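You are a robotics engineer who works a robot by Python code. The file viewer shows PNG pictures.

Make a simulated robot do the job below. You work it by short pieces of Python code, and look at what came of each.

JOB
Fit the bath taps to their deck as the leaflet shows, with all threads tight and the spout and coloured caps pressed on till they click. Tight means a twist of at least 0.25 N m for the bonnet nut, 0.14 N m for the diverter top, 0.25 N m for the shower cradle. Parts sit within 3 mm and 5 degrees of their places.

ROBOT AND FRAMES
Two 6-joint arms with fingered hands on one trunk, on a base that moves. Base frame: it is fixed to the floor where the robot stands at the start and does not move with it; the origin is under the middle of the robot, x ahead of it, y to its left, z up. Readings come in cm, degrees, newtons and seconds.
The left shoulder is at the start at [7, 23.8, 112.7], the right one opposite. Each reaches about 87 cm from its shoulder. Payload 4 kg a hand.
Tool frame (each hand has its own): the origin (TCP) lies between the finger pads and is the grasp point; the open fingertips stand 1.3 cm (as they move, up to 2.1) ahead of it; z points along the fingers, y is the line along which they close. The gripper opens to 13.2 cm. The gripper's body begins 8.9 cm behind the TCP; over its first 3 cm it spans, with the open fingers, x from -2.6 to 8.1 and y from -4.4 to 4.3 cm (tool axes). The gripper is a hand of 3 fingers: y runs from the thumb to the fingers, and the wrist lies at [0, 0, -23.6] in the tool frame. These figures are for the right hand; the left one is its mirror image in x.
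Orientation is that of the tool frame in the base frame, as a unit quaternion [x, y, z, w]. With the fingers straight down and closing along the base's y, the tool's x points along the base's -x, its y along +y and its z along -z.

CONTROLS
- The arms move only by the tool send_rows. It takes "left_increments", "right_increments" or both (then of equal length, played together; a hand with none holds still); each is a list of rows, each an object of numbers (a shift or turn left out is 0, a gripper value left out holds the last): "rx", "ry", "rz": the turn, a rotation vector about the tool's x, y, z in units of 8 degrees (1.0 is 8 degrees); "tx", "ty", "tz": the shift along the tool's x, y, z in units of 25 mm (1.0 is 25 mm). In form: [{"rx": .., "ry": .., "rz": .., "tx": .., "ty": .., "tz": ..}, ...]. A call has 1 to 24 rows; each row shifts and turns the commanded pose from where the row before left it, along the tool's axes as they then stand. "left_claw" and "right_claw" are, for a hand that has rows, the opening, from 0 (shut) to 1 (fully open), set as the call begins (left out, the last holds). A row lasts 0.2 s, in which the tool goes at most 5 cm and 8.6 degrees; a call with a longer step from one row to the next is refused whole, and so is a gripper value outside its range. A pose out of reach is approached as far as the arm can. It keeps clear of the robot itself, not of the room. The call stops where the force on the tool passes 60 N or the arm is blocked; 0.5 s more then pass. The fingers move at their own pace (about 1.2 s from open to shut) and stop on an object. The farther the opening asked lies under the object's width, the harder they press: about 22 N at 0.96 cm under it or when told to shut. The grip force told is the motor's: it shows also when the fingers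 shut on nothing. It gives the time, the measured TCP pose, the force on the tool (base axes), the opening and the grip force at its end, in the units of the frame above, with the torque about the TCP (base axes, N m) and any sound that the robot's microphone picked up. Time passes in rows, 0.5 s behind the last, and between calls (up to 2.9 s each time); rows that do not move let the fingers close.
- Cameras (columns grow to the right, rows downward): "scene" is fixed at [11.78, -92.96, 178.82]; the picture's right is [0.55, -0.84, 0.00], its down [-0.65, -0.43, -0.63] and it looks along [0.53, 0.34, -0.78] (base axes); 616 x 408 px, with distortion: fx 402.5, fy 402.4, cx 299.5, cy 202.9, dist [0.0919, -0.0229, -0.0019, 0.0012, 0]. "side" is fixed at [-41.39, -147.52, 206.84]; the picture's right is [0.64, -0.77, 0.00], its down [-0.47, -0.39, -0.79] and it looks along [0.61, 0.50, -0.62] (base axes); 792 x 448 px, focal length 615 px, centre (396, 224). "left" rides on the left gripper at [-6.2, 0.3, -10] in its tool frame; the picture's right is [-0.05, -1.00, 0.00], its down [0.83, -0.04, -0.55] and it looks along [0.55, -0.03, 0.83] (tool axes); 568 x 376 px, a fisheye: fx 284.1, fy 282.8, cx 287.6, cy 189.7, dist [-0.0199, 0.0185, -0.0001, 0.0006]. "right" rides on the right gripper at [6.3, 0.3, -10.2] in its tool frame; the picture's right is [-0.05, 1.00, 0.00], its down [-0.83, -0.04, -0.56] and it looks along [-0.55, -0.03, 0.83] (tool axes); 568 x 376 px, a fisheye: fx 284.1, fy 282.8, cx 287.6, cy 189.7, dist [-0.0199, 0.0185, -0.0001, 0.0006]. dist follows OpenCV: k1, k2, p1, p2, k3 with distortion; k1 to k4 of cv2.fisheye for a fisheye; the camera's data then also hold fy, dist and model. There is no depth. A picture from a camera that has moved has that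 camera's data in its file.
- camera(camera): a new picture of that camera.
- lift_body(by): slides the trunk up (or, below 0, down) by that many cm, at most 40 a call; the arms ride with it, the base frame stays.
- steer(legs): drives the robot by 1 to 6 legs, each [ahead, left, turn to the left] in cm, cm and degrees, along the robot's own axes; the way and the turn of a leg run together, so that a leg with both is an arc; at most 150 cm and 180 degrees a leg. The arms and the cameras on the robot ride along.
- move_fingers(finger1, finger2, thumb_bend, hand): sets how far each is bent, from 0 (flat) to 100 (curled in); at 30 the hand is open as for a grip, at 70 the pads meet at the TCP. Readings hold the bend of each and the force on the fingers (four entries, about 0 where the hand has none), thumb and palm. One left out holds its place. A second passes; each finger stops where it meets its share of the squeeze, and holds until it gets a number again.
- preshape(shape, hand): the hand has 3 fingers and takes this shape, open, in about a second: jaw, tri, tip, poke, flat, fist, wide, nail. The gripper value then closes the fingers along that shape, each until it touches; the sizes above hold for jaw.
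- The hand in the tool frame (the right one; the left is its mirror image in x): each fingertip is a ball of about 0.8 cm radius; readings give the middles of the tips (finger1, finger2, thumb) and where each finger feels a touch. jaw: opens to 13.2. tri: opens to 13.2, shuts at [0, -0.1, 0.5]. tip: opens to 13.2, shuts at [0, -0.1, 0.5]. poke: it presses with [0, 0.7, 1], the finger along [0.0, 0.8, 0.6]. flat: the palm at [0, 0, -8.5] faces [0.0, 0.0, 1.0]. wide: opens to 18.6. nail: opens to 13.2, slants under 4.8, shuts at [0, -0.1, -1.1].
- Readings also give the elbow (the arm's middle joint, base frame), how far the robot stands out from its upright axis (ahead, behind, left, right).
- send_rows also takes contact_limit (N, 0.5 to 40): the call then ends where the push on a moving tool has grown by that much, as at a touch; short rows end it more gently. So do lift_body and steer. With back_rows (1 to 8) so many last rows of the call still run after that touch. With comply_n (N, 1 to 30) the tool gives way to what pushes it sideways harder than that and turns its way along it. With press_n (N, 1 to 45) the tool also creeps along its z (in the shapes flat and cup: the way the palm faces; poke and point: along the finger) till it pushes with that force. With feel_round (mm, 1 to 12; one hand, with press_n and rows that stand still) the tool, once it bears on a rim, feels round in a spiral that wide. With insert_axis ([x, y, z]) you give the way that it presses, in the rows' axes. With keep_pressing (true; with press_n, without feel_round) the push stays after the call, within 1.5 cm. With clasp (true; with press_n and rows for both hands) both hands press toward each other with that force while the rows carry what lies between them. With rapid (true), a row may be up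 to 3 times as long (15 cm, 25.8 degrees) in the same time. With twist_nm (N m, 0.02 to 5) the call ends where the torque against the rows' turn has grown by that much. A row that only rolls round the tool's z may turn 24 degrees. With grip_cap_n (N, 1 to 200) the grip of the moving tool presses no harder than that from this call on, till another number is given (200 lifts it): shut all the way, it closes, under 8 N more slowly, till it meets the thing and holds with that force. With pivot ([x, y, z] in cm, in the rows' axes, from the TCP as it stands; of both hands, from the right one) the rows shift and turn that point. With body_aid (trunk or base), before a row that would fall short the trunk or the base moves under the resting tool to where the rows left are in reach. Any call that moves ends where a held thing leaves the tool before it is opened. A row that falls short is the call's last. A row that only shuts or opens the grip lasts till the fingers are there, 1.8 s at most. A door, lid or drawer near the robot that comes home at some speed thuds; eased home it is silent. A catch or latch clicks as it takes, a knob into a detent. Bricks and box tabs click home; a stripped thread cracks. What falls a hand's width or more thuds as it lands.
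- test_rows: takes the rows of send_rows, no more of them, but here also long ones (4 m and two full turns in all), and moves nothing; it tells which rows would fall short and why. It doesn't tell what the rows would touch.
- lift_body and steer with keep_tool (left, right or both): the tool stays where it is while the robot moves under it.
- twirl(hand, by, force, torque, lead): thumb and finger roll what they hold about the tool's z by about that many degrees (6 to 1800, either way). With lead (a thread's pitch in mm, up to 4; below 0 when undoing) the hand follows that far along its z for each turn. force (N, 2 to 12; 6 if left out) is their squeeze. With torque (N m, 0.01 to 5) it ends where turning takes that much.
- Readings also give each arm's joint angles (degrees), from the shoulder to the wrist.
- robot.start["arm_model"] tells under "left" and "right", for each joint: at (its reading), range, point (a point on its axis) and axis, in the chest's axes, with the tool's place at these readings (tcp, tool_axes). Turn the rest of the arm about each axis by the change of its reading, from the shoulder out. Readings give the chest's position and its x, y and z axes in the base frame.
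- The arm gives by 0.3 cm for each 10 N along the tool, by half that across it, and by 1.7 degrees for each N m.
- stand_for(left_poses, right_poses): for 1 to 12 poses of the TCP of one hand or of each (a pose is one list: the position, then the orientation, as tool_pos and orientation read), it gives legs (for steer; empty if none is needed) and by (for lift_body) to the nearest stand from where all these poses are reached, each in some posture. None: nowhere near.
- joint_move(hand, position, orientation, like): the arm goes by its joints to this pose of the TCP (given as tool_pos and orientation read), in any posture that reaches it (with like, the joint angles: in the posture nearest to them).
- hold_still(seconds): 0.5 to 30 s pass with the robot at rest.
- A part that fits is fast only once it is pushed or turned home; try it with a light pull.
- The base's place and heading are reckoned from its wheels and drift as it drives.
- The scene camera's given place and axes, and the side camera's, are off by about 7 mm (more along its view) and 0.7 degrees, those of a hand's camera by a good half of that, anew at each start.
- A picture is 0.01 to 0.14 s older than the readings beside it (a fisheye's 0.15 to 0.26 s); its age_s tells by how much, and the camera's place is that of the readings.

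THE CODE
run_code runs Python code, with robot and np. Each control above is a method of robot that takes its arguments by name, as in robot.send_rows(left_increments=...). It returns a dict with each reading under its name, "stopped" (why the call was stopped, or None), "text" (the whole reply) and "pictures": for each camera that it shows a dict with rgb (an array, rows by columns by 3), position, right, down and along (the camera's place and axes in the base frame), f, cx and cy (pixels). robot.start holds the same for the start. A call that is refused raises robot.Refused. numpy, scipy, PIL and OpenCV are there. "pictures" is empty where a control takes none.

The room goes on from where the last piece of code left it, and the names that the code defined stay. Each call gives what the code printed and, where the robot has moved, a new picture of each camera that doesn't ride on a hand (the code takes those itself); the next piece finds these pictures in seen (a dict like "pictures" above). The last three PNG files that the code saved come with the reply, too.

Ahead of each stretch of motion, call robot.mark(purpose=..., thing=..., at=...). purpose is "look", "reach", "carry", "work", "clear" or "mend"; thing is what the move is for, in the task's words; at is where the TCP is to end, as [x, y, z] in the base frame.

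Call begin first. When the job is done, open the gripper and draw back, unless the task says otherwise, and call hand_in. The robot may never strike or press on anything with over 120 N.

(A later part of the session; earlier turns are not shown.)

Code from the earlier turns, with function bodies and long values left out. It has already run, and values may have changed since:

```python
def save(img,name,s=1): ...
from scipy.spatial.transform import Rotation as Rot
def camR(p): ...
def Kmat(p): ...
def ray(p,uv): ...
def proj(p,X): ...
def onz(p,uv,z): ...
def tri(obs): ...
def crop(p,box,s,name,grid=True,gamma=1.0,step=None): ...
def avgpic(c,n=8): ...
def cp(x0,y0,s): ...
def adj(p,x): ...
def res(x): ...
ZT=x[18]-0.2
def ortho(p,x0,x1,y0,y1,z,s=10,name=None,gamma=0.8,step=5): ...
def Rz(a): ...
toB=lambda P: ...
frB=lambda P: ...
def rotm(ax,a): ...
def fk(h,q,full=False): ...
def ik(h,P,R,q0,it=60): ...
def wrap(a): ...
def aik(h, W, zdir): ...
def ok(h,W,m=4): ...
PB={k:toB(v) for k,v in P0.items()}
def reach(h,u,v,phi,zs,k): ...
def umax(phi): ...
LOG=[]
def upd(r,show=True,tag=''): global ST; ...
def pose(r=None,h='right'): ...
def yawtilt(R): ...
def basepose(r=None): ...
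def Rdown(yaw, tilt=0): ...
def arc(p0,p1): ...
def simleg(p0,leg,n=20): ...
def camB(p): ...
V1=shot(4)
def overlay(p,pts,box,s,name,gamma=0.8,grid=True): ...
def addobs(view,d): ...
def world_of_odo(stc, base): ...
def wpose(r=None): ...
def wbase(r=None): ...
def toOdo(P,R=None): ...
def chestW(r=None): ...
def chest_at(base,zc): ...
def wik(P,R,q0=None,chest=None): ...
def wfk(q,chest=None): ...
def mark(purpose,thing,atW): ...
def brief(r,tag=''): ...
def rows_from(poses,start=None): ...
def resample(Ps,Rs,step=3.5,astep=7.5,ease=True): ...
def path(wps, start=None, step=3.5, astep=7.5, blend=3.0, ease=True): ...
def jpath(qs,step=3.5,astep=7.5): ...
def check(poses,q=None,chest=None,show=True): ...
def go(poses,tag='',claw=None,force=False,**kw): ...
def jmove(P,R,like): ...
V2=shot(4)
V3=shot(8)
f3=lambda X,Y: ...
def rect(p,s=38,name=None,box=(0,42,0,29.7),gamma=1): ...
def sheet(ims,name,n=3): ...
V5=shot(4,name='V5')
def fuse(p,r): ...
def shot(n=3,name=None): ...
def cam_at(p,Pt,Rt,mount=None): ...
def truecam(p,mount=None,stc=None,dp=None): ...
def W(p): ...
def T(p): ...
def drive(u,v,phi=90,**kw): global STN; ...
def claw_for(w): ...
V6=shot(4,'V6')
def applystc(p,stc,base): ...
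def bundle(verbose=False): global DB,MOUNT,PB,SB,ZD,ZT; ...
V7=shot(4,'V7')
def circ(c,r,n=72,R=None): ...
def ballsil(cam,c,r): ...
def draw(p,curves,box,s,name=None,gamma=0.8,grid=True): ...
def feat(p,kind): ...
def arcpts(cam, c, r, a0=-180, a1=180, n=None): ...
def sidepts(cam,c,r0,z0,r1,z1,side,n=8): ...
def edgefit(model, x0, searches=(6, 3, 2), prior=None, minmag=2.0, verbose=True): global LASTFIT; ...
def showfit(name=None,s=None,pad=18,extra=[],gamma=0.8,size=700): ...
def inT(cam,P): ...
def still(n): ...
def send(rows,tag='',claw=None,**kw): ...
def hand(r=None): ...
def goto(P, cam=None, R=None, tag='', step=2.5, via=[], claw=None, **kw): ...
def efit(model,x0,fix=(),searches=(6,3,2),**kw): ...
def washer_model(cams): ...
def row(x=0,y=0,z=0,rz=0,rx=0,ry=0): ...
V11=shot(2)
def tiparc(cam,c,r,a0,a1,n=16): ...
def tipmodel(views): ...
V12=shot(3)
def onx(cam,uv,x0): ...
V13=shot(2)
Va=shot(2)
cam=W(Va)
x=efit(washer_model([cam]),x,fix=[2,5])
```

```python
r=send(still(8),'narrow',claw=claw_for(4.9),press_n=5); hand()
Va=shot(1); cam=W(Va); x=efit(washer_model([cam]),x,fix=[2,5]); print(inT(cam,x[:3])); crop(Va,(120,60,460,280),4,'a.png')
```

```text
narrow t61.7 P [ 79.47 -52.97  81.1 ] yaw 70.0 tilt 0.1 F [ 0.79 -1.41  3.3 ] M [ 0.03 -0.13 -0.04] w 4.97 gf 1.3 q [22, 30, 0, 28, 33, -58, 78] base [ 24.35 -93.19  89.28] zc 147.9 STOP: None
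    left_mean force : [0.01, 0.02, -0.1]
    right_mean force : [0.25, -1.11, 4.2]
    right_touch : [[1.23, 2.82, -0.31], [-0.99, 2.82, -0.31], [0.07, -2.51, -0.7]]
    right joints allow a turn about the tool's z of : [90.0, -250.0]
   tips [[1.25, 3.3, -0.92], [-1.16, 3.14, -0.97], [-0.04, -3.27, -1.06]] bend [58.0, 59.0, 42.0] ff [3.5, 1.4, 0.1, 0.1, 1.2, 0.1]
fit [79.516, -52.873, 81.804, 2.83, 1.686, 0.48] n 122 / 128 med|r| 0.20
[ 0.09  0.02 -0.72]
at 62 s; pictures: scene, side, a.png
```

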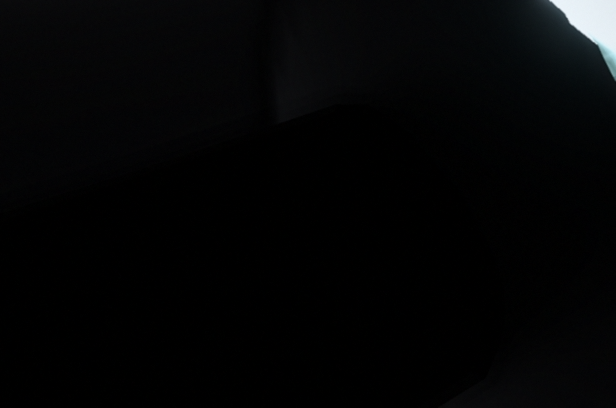

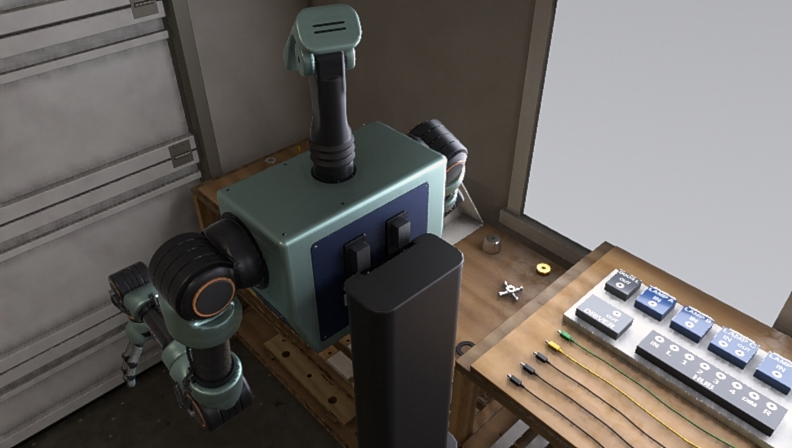

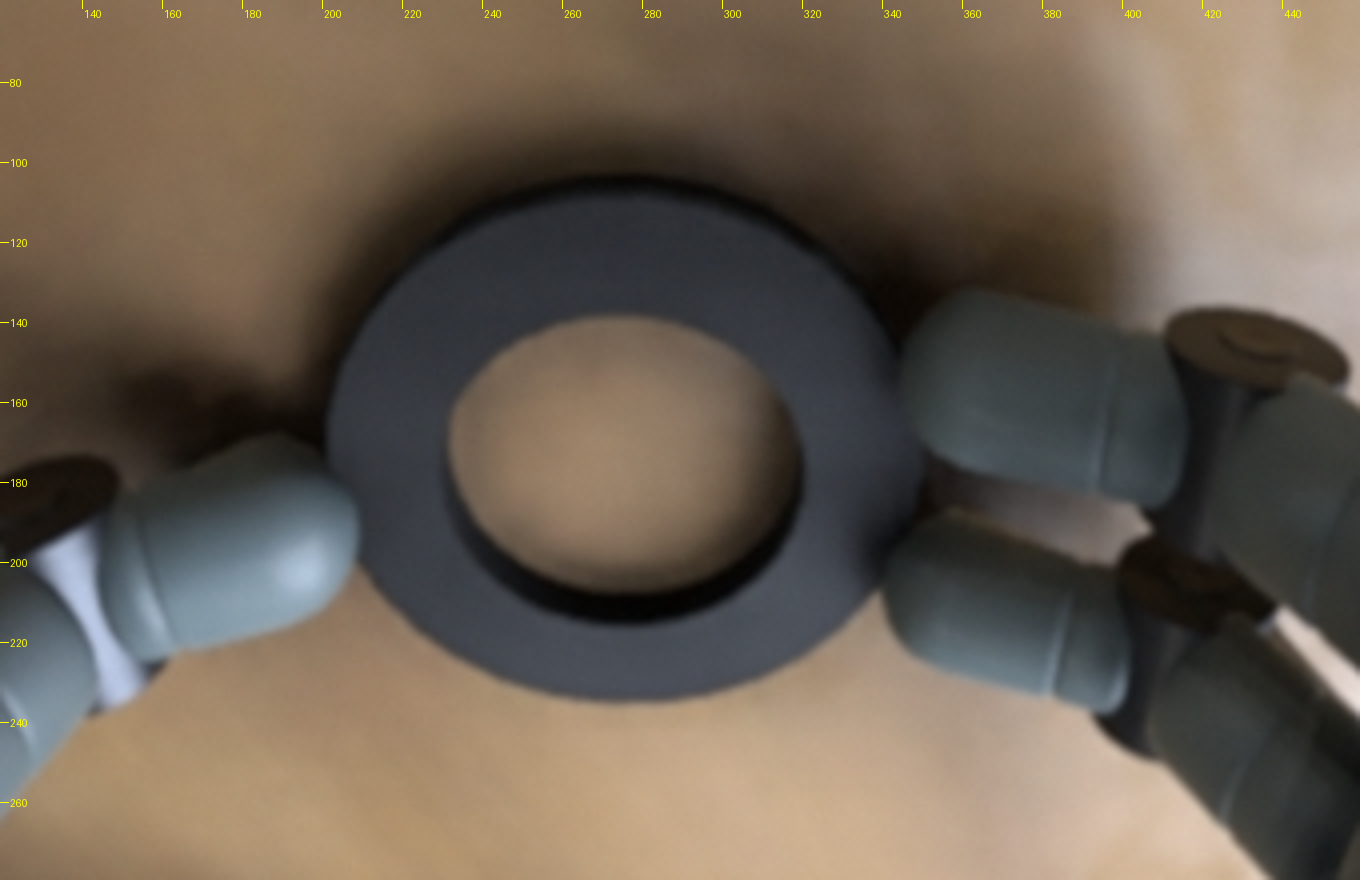

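```python
r=send([row(rx=-0.5),row(rx=-0.5)]+still(3),'level',press_n=8); hand()
r=send(still(1),'pinch',claw=0,press_n=6,grip_cap_n=4); hand()
mark('carry','washer',[61.84,-44.26,85])
r=send([row(z=-0.2),row(z=-0.3),row(z=-0.3)],'lift'); hand()
Va=shot(1); crop(Va,(120,60,460,280),4,'a.png')
```

```text
level t62.9 P [ 79.44 -52.96  81.06] yaw 69.8 tilt 1.1 F [ 0.32 -1.67  7.5 ] M [-0.07 -0.08  0.02] w 4.97 gf 2.0 q [22, 30, 0, 29, 32, -58, 79] base [ 24.35 -93.2   89.28] zc 148.0 STOP: None
    left_mean force : [0.35, 0.3, -0.12]
    right_mean force : [0.13, -1.5, 8.03]
    right_touch : [[1.12, 2.82, -0.35], [-1.17, 2.77, -0.24], [-0.06, -2.71, -0.39]]
    right joints allow a turn about the tool's z of : [90.0, -250.0]
   tips [[1.25, 3.3, -0.92], [-1.16, 3.14, -0.97], [-0.04, -3.27, -1.06]] bend [58.0, 58.0, 42.0] ff [2.9, 3.2, 0.0, 0.0, 3.5, 0.0]
pinch t63.4 P [ 79.44 -52.96  81.05] yaw 69.8 tilt 1.1 F [ 0.07 -2.11  6.9 ] M [-0.01 -0.04 -0.03] w 4.97 gf 4.3 q [22, 30, 0, 29, 32, -58, 79] base [ 24.35 -93.19  89.28] zc 148.0 STOP: None
    right_touch : [[1.11, 2.86, -0.36], [-1.1, 2.77, -0.32], [-0.01, -2.75, -0.51]]
    right joints allow a turn about the tool's z of : [90.0, -250.0]
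   tips [[1.25, 3.3, -0.92], [-1.16, 3.14, -0.97], [-0.04, -3.27, -1.06]] bend [58.0, 59.0, 42.0] ff [3.6, 2.6, 0.1, 0.0, 3.9, 0.1]
lift t64.5 P [ 79.43 -52.87  81.6 ] yaw 69.8 tilt 0.9 F [ 0.76 -0.41  0.  ] M [ 0.   -0.01  0.03] w 4.98 gf 4.0 q [19, 31, 0, 34, 33, -60, 81] base [ 24.35 -93.19  89.28] zc 147.9 STOP: None
    right_touch : [[1.11, 2.55, -0.72], [-0.74, 2.57, -0.73], [0.08, -2.59, -0.7]]
    right joints allow a turn about the tool's z of : [90.0, -250.0]
   tips [[1.24, 3.15, -0.93], [-1.25, 3.19, -0.87], [-0.04, -3.27, -1.06]] bend [59.0, 59.0, 42.0] ff [1.3, 0.6, 0.1, 0.0, 1.9, 0.0]
at 64 s; pictures: scene, side, a.png
```

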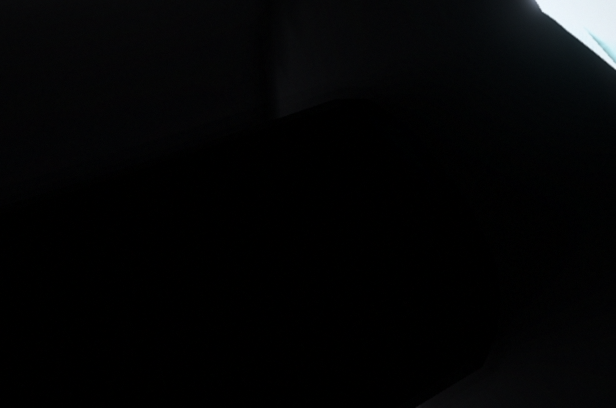

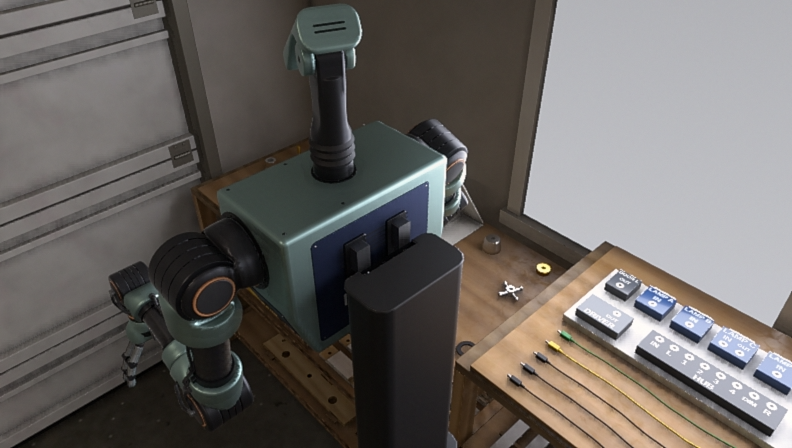

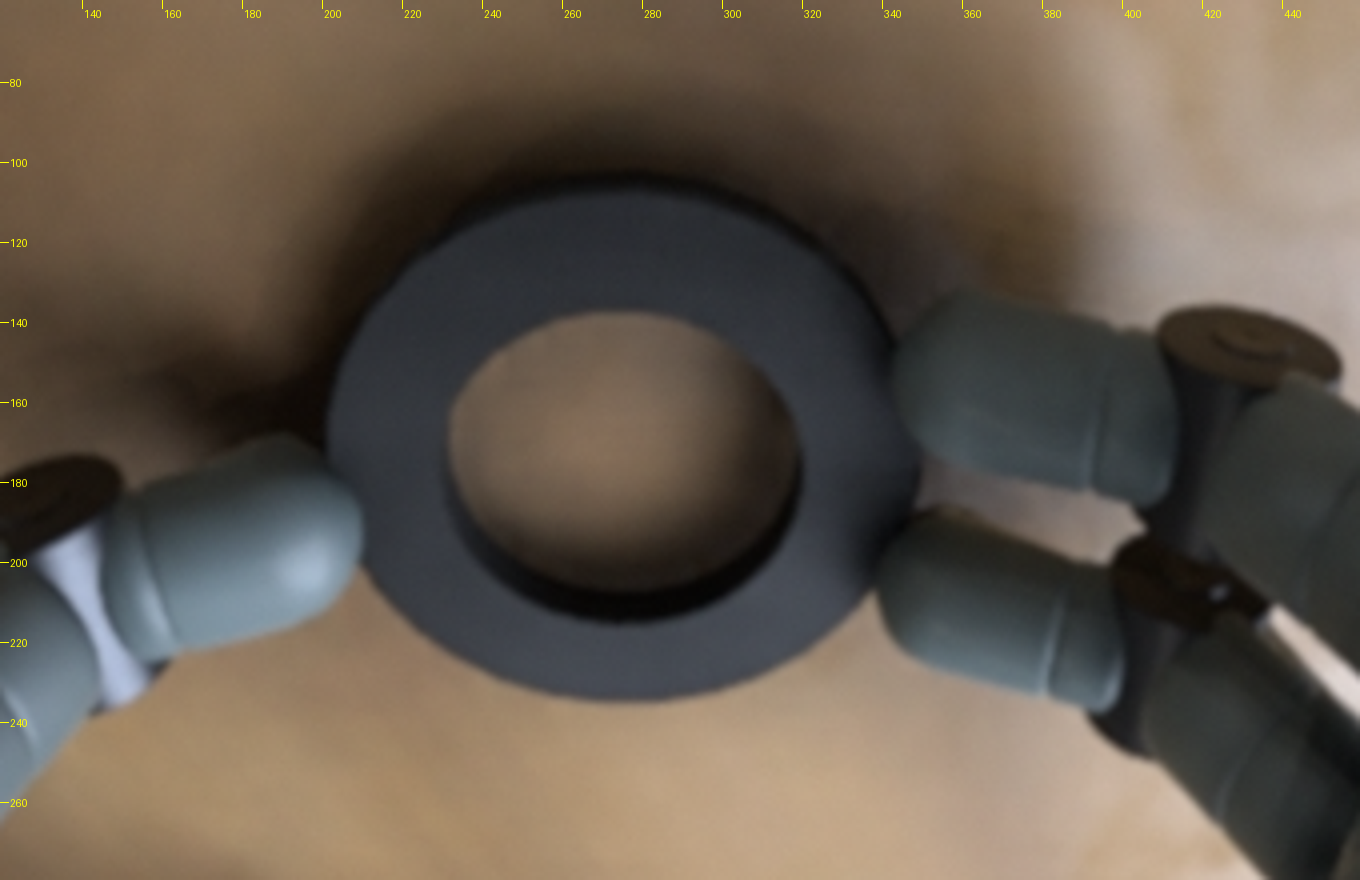

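```python
P,R=wpose(); s4=PB['stub4']; R=Rdown(80)@Rot.from_euler('x',-0.8,degrees=True).as_matrix()
ps=path([P+[0,0,6.5],([s4[0]+3,s4[1]-1.5,89.5],R),[s4[0],s4[1],88.3]],step=2.5); check(ps)
r=go(ps); hand()
V14=shot(3,'V14'); save(V14['rgb'],'b.png',2.5)
```

```text
check n 12 err 0.01 qmin [  9.  16.  39.  14. -83.  82.] qmax [ 17.  35.  67.  36. -63.  92.] qend [ 17.  16.  63.  14. -82.  92.] elbow zmin 119
 t67.5 P [ 61.74 -44.42  88.48] yaw 80.2 tilt 0.9 F [ 0.58 -0.63 -0.1 ] M [ 0.04 -0.01  0.03] w 4.98 gf 4.0 q [17, 15, 0, 64, 14, -83, 92] base [ 24.35 -93.19  89.28] zc 147.9 STOP: None
    right_touch : [[1.07, 2.6, -0.65], [-0.79, 2.62, -0.6], [0.04, -2.55, -0.67]]
    right joints allow a turn about the tool's z of : [80.0, -260.0]
   tips [[1.24, 3.15, -0.93], [-1.25, 3.19, -0.87], [-0.04, -3.27, -1.06]] bend [59.0, 59.0, 42.0] ff [1.1, 0.7, 0.0, 0.0, 1.7, 0.0]
at 68 s; pictures: scene, side, b.png
```

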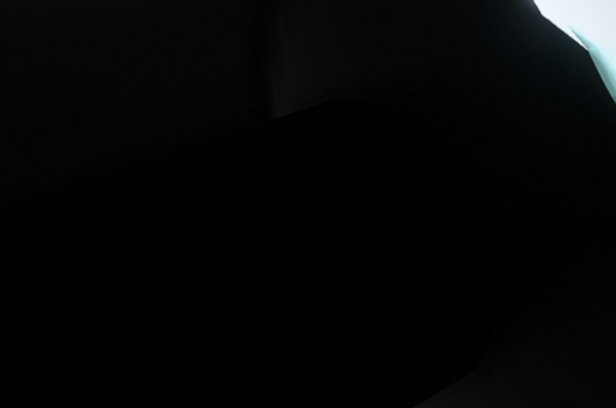

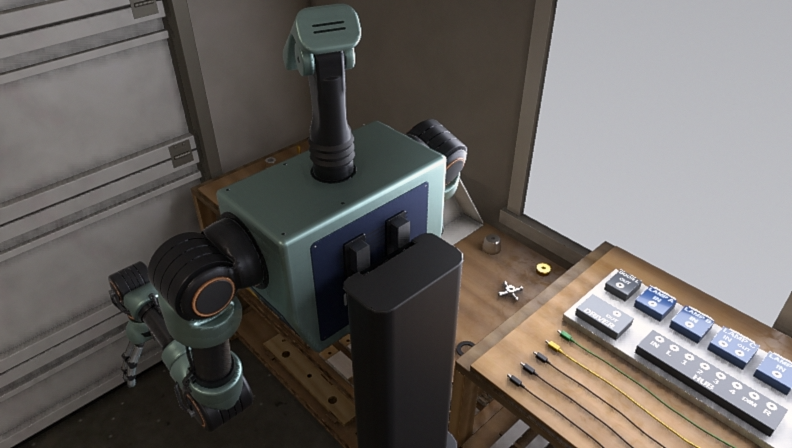

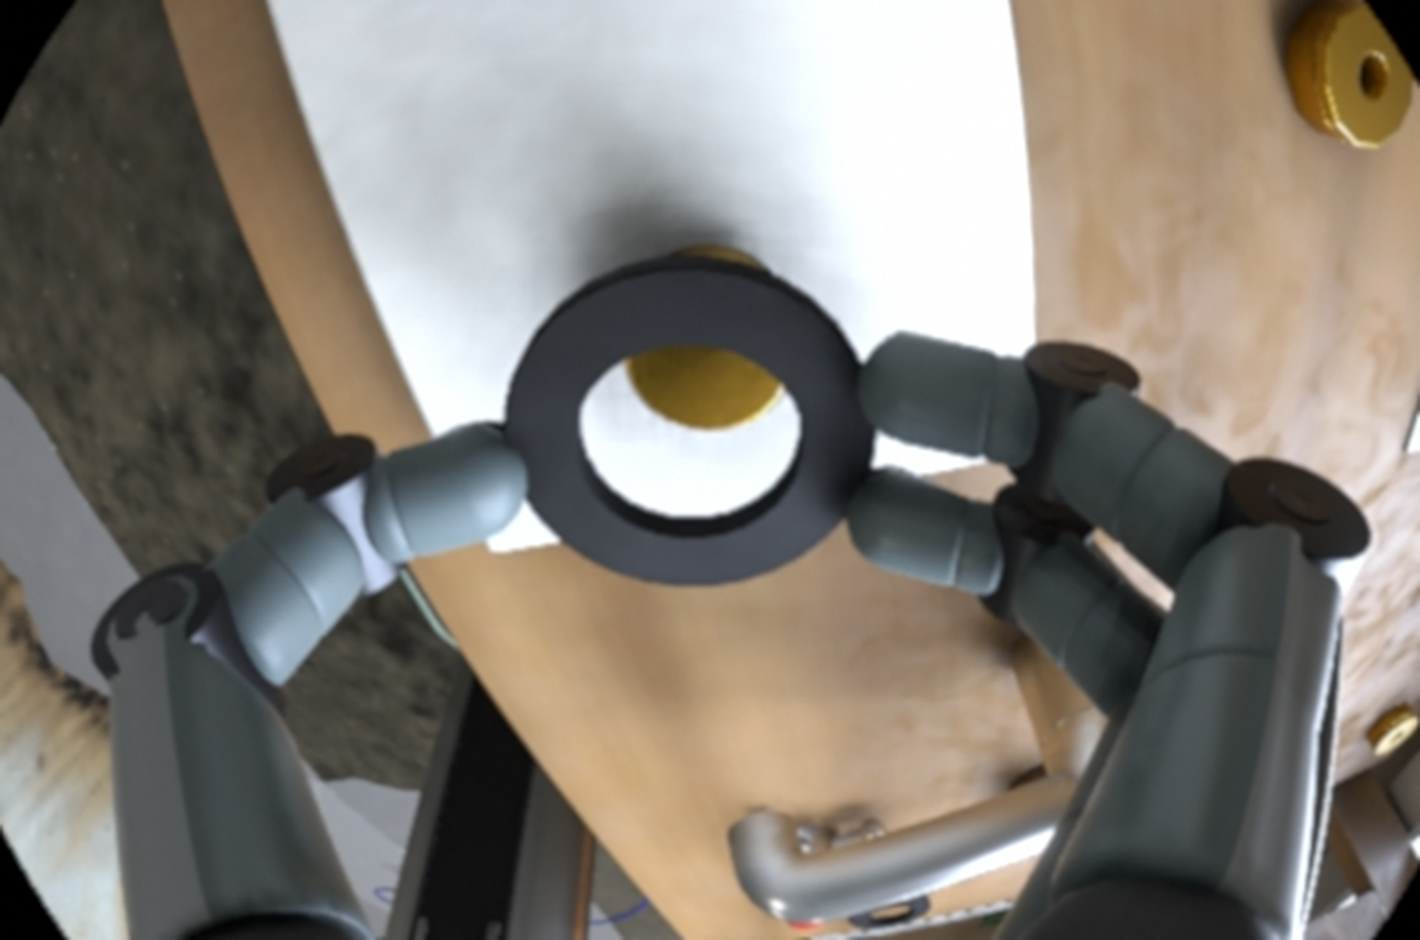

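```python
def cyl_items(cam,F_,c,r,z0,z1,pol=1,near=(-75,75),far=(105,255),sides=(1,-1),r1=None):
    r1=r if r1 is None else r1; out=[]
    if near: out.append((cam,F_,arcpts(cam,[c[0],c[1],z0],r,*near),pol))
    if far: out.append((cam,F_,arcpts(cam,[c[0],c[1],z1],r1,*far),pol))
    for s in sides: out.append((cam,F_,sidepts(cam,c,r,z0,r1,z1,s,5),pol))
    return out
for k in ('stub4','cold'):
  for p in (V6,V2,V5,V3):
    cam=W(p); F_=-feat(cam,'rb'); c=PB[k]
    efit(lambda x:cyl_items(cam,F_,x[:2],x[2],ZD,x[3]),[c[0],c[1],1.5,c[2]],searches=(3,2,2))
cam=W(V14); F_=-feat(cam,'rb')
xs=efit(lambda x:cyl_items(cam,F_,x[:2],x[2],ZD,x[3],near=(-30,30),far=(115,245),sides=()),[s4[0],s4[1],1.5,86.4],fix=[3]); ims=showfit()
xw=efit(washer_model([cam]),np.r_[cam['Pt']+[0,0,0.7],2.8,1.675,0.48],fix=[3,4,5]); sheet(ims+showfit(),'a.png')
print(inT(cam,xw[:3]),'shift',xs[:2]-xw[:2])
```

```text
fit [61.597, -44.235, 1.453, 86.12] n 70 / 70 med|r| 0.10
fit [61.457, -44.769, 1.456, 85.815] n 70 / 70 med|r| 0.10
fit [61.573, -44.331, 1.414, 85.962] n 70 / 70 med|r| 0.09
fit [61.482, -44.404, 1.417, 85.991] n 70 / 70 med|r| 0.10
fit [61.607, -33.123, 1.479, 87.131] n 70 / 70 med|r| 0.11
fit [61.502, -33.563, 1.436, 87.354] n 70 / 70 med|r| 0.11
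fit [61.526, -33.215, 1.439, 87.209] n 70 / 70 med|r| 0.10
fit [61.393, -33.28, 1.453, 87.129] n 70 / 70 med|r| 0.11
fit [62.154, -44.154, 1.537, 86.4] n 36 / 38 med|r| 0.18
fit [61.78, -44.28, 89.202, 2.8, 1.675, 0.48] n 122 / 128 med|r| 0.30
[ 0.16  0.03 -0.74] shift [0.37 0.13]
at 68 s; pictures: a.png
```

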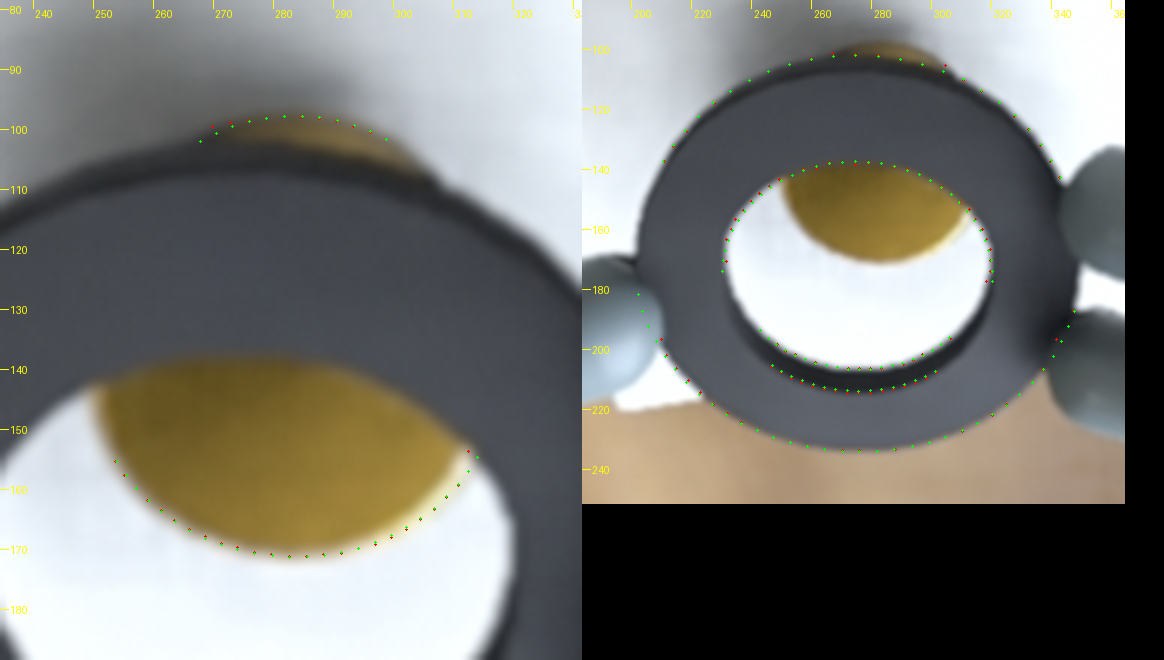

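```python
def rel(d,cam=None,n=None,step=1.2,tag='',extra=0,**kw):
    # straight move by world vector d
    R=cam['Rt'] if cam is not None else wpose()[1]; t=R.T@np.array(d,float); n=n or max(1,int(np.ceil(np.linalg.norm(t)/step)))
    return send([row(*(t/n))]*n+still(extra),tag,**kw)
rel([0.36,0.1,-1.9],cam)
V15=shot(2); cam=W(V15); F_=-feat(cam,'rb')
xw=efit(washer_model([cam]),np.r_[cam['Pt']+[0,0,0.7],2.8,1.675,0.48],fix=[3,4,5]); ims=showfit()
xs=efit(lambda x:cyl_items(cam,F_,x[:2],x[2],ZD,x[3],near=None,far=(100,260),sides=()),[xw[0],xw[1],1.5,86.3],fix=[3]); sheet(ims+showfit(),'a.png')
print(inT(cam,xw[:3]),'shift',xs[:2]-xw[:2])
```

```text
t68.3 P [ 62.07 -44.3   86.49] yaw 80.2 tilt 1.1 F [-0.57  0.53 -0.3 ] M [-0.01  0.04  0.04] w 4.98 gf 3.8 q [19, 15, 0, 58, 14, -78, 91] base [ 24.35 -93.19  89.28] zc 147.9 STOP: None
    right_touch : [[1.14, 2.62, -0.6], [-0.81, 2.6, -0.58], [0.02, -2.62, -0.63]]
    right joints allow a turn about the tool's z of : [80.0, -260.0]
fit [62.188, -44.215, 87.134, 2.8, 1.675, 0.48] n 125 / 128 med|r| 0.29
fit [62.234, -43.862, 1.514, 86.3] n 32 / 32 med|r| 0.20
[ 0.16  0.03 -0.74] shift [0.05 0.35]
at 68 s; pictures: scene, side, a.png
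```

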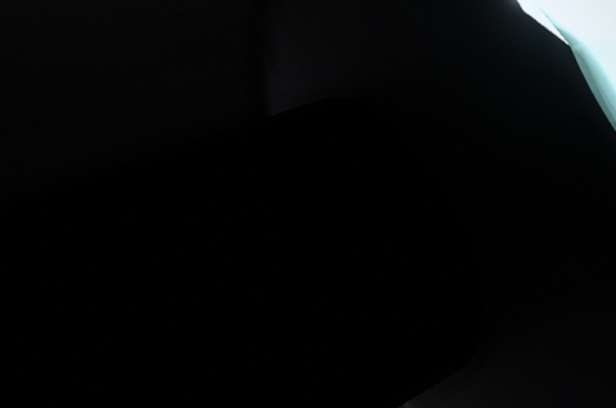

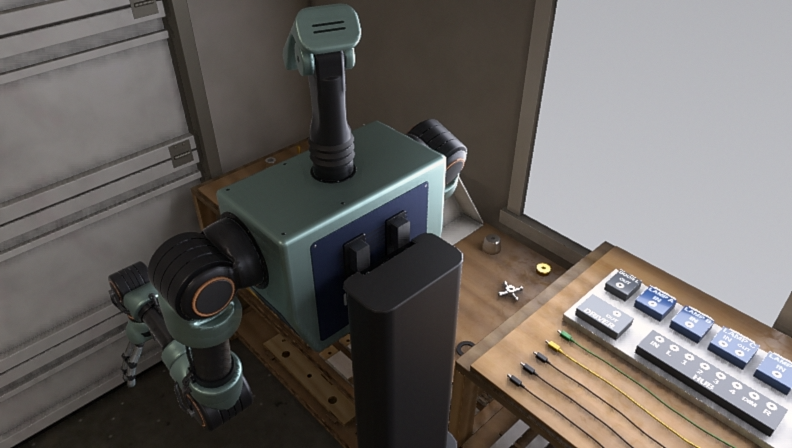

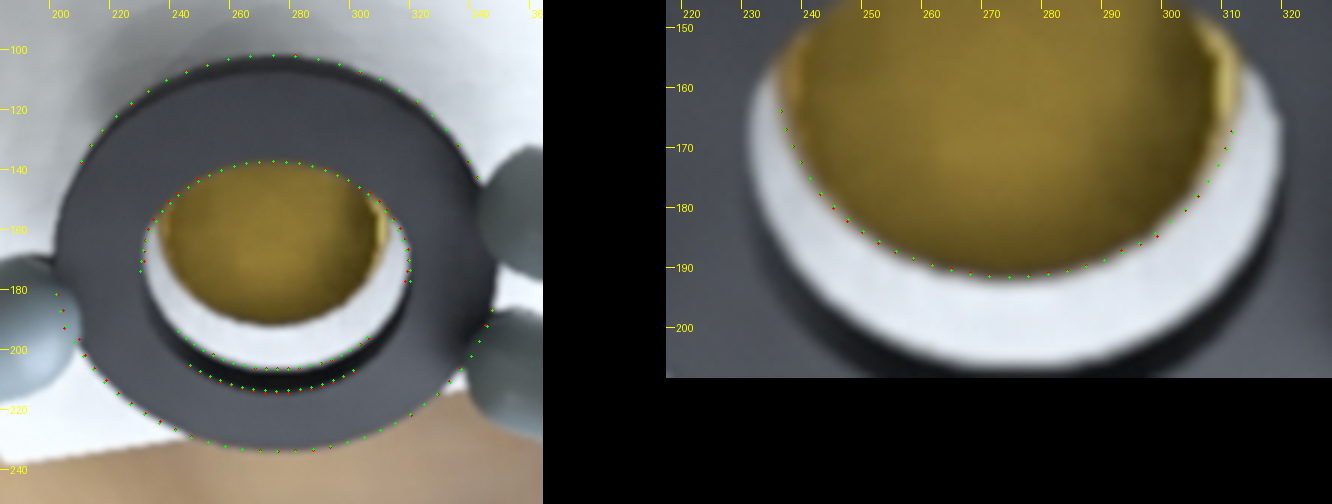

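```python
V15=shot(3)
for p in (V14,V15):
    cam=W(p); F_=-feat(cam,'rb'); print(cam['Pt'],yawtilt(cam['Rt']))
    xw=efit(washer_model([cam]),np.r_[cam['Pt']+[0,0,0.7],2.8,1.675,0.48],fix=[3,4,5])
    a=(115,245) if p is V14 else (100,260)
    xs=efit(lambda x:cyl_items(cam,F_,x[:2],x[2],ZD,x[3],near=None,far=a,sides=()),[62.2,-44.1,1.5,86.3],fix=[3]); print(xs[:2]-xw[:2])
    F_=feat(cam,'b')
    xs=efit(lambda x:cyl_items(cam,F_,x[:2],x[2],ZD,x[3],near=None,far=a,sides=()),[62.2,-44.1,1.5,86.3],fix=[3]); print(xs[:2]-xw[:2])
cam=W(V14); F_=feat(cam,'b')
xs=efit(lambda x:cyl_items(cam,F_,x[:2],x[2],x[3],87,near=(-10,30),far=None,sides=()),[62.2,-44.1,1.5,84.4],fix=[0,2,3],searches=(3,2))
save(V15['rgb'],'a.png',2.5)
```

```text
[ 61.73 -44.44  88.46] (np.float64(80.26069183728696), np.float64(0.9868622057228921))
fit [61.78, -44.28, 89.202, 2.8, 1.675, 0.48] n 122 / 128 med|r| 0.30
fit [62.156, -44.167, 1.578, 86.3] n 25 / 26 med|r| 0.10
[0.38 0.11]
fit [62.055, -44.266, 1.456, 86.3] n 26 / 26 med|r| 0.19
[0.27 0.01]
[ 62.14 -44.38  86.39] (np.float64(80.28538356916307), np.float64(1.044351440641918))
fit [62.188, -44.213, 87.137, 2.8, 1.675, 0.48] n 122 / 128 med|r| 0.22
fit [62.234, -43.863, 1.512, 86.3] n 32 / 32 med|r| 0.12
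[0.05 0.35]
fit [62.203, -43.914, 1.488, 86.3] n 32 / 32 med|r| 0.10
[0.01 0.3 ]
fit [62.2, -44.089, 1.5, 84.4] n 8 / 8 med|r| 0.25
at 68 s; pictures: a.png
```

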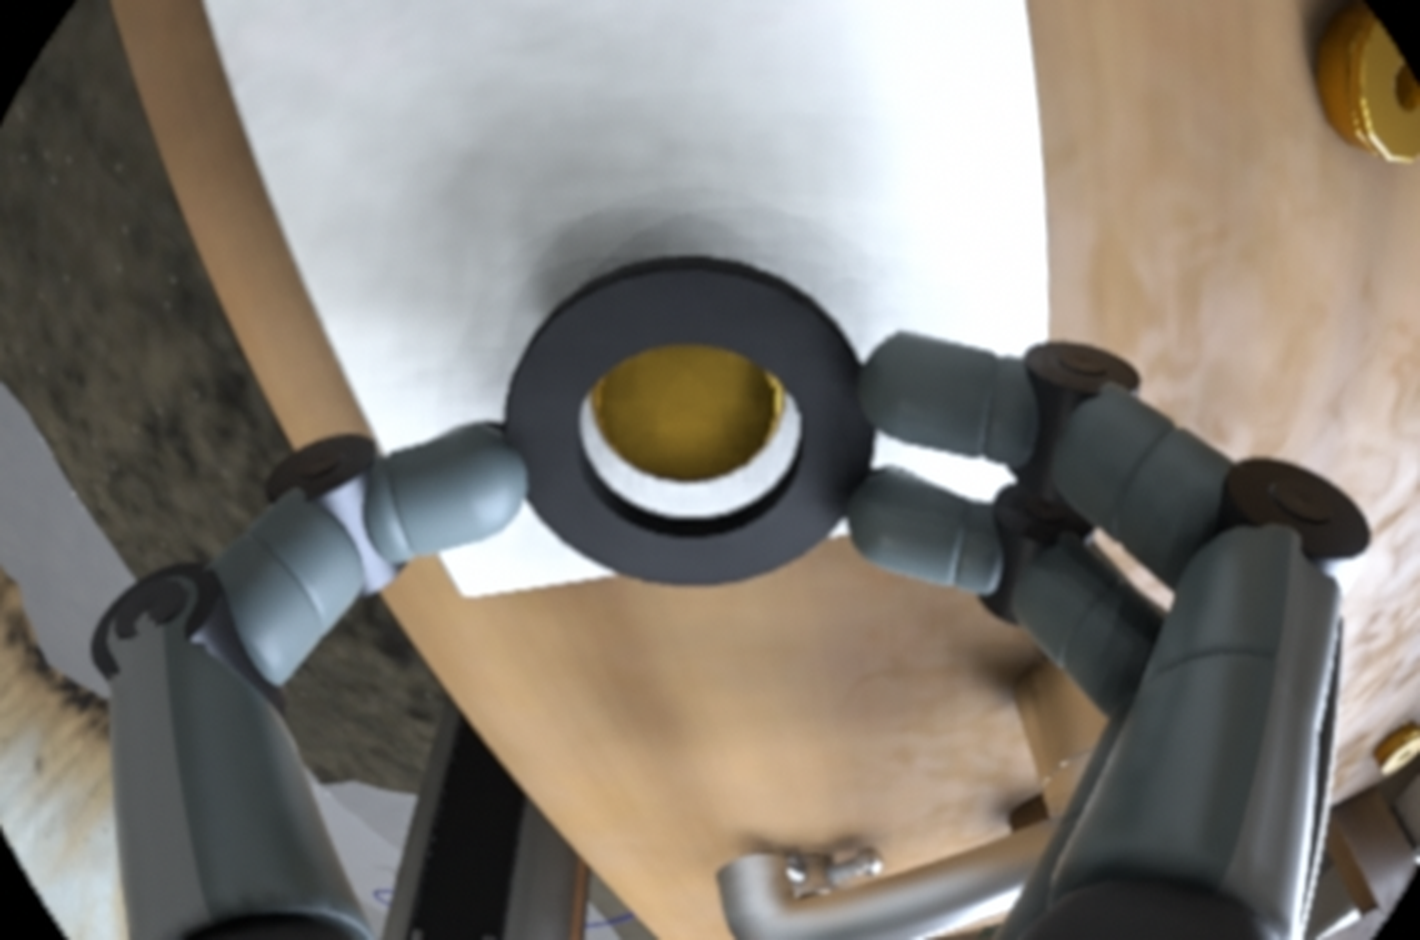

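```python
cam=W(V15); t=cam['Rt'].T@np.array([0.03,0.22,-0.1]); dn=cam['Rt'].T@np.array([0,0,-0.3])
r=send([row(*t)]+[row(*dn)]*3,'lower',contact_limit=2); hand()
V16=shot(2); cam=W(V16); F_=feat(cam,'b')
xw=efit(washer_model([cam]),np.r_[cam['Pt']+[0,0,0.7],2.8,1.675,0.48],fix=[3,4,5]); print(inT(cam,xw[:3]))
crop(V16,(170,80,390,260),5,'a.png')
```

```text
lower t69.8 P [ 62.01 -43.94  85.67] yaw 80.2 tilt 0.9 F [-0.91 -0.02  0.3 ] M [-0.02  0.05 -0.01] w 4.38 gf 3.6 q [20, 15, 0, 55, 13, -76, 91] base [ 24.35 -93.19  89.28] zc 147.9 STOP: stopped in row 4 (right hand): the force on the tool changed by as much as was asked; the commanded pose now lies on the row's line, as far along as the tool got
    right_touch : [None, [-0.96, 2.67, -0.47], [0.07, -2.48, -0.74]]
    right joints allow a turn about the tool's z of : [80.0, -260.0]
    stopped in row 4 (right hand) : the force on the tool changed by as much as was asked; the commanded pose now lies on the row's line, as far along as the tool got
   tips [[1.2, 2.86, -1.11], [-1.23, 3.19, -0.92], [0.03, -3.2, -1.21]] bend [61.0, 59.0, 42.0] ff [0.0, 2.8, 0.0, 0.0, 4.0, 0.1]
fit [62.19, -43.804, 86.822, 2.8, 1.675, 0.48] n 76 / 128 med|r| 0.76
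[ 0.21  0.12 -1.15]
at 70 s; pictures: scene, side, a.png
```

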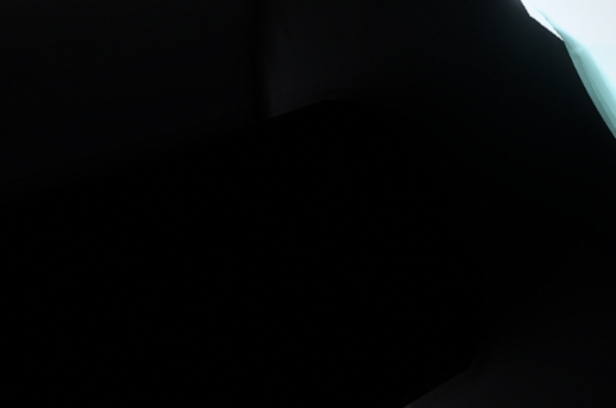

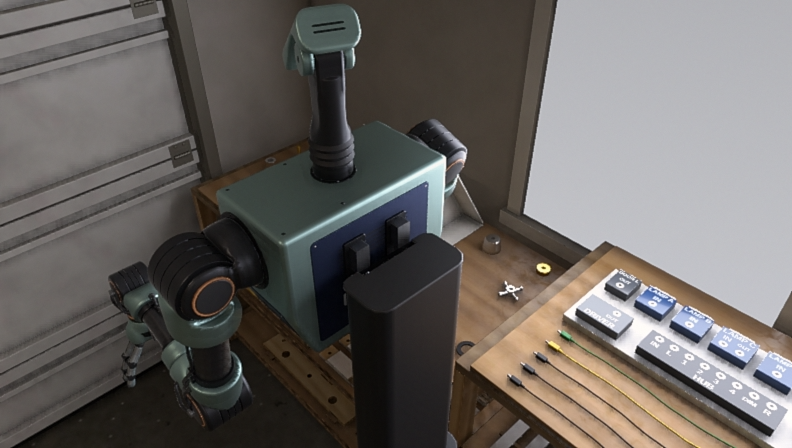

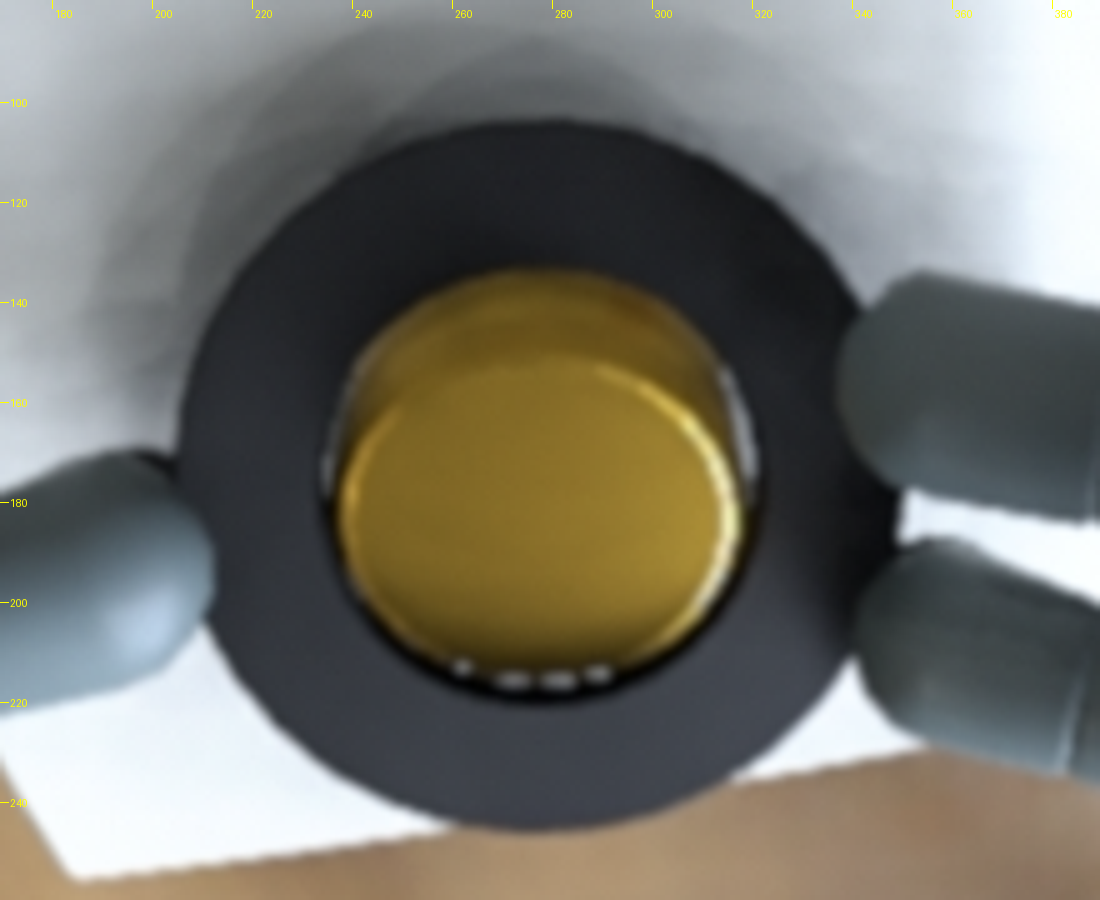

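```python
r=send([row(-0.15,0,-0.05),row(-0.12,0,0)]+still(1),'ease'); hand()
V16=shot(2); crop(V16,(170,80,390,260),5,'a.png')
```

```text
ease t70.7 P [ 62.05 -44.26  85.77] yaw 80.1 tilt 0.9 F [-2.65  1.78 -0.1 ] M [-0.03 -0.03 -0.08] w 4.35 gf 4.1 q [19, 15, 0, 56, 13, -77, 91] base [ 24.35 -93.19  89.28] zc 147.9 STOP: None
    right_touch : [None, [-0.88, 2.71, -0.34], [0.3, -2.45, -0.61]]
    right joints allow a turn about the tool's z of : [80.0, -260.0]
   tips [[1.25, 2.8, -1.08], [-1.23, 3.19, -0.92], [-0.05, -3.1, -1.2]] bend [62.0, 59.0, 42.0] ff [0.1, 1.5, 0.0, 0.1, 3.9, 0.0]
at 71 s; pictures: scene, side, a.png
```

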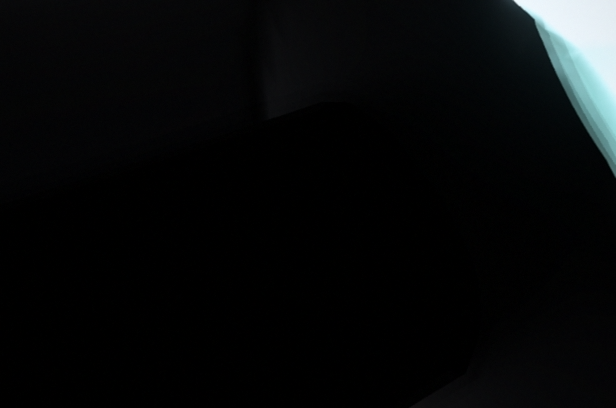

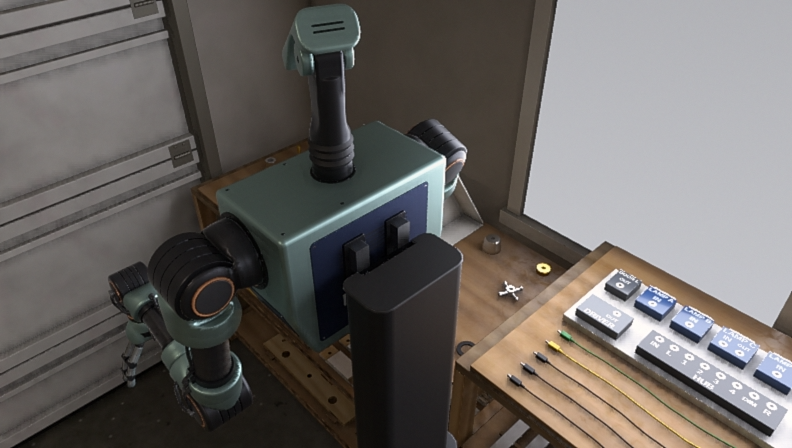

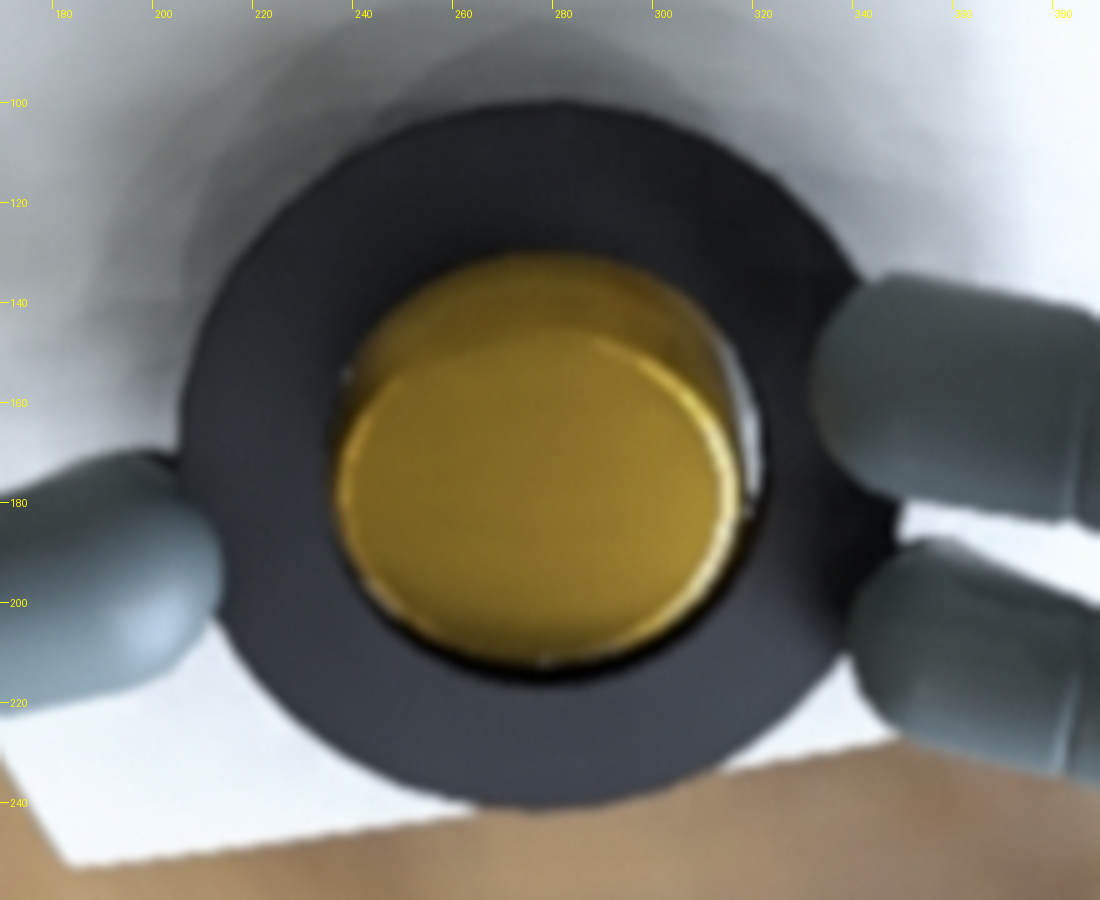

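```python
mark('mend','washer',[62.1,-44.2,85.3])
r=send([row(0,0,0,ry=5),row(-0.05,0,0,ry=5),row(-0.07,0,0,ry=5)]+still(1),'level',pivot=[-1.4,0,-0.6]); hand()
V16=shot(2); crop(V16,(170,70,390,260),5,'a.png')
def washer6(cam):
    def m(x):
        R=Rot.from_rotvec([np.radians(x[3]),np.radians(x[4]),0]).as_matrix(); c=x[:3]
        def A(cc,r,a0,a1):
            P,N,Tn=arcpts(cam,c,r,a0,a1); return (P-c+[0,0,cc])@R.T+c,N@R.T,Tn@R.T
        L=feat(cam,'rgb')
        return [(cam,L,A(0,2.8,125,235),0),(cam,L,A(0,2.8,-85,-55),0),(cam,L,A(0,2.8,55,80),0),(cam,L,A(0,1.675,-85,85),0),(cam,feat(cam,'b'),A(0,1.675,130,230),1)]
    return m
cam=W(V16); xw=efit(washer6(cam),np.r_[cam['Pt']+[0,0,0.6],-6,0],searches=(10,6,3,2)); showfit('b.png')
```

```text
level t72.0 P [ 61.8  -44.39  86.15] yaw 80.0 tilt 13.8 F [-3.13  0.    0.4 ] M [ 0.02 -0.03  0.03] w 3.88 gf 4.2 q [6, 16, 0, 72, 15, -66, 95] base [ 24.35 -93.19  89.28] zc 147.9 STOP: stopped in row 4 (right hand): the held thing left the tool; the commanded pose is now the measured one
    right_touch : [None, None, [0.51, -2.34, -0.38]]
    right joints allow a turn about the tool's z of : [70.0, -260.0]
    stopped in row 4 (right hand) : the held thing left the tool; the commanded pose is now the measured one
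   tips [[1.24, 2.57, -1.08], [-1.18, 2.59, -1.09], [0.04, -2.95, -1.24]] bend [64.0, 63.0, 44.0] ff [0.0, 0.0, 0.1, 0.0, 3.6, 0.0]
fit [62.112, -44.249, 86.064, -0.838, 13.619] n 80 / 87 med|r| 0.26
at 73 s; pictures: scene, side, a.png, b.png
```

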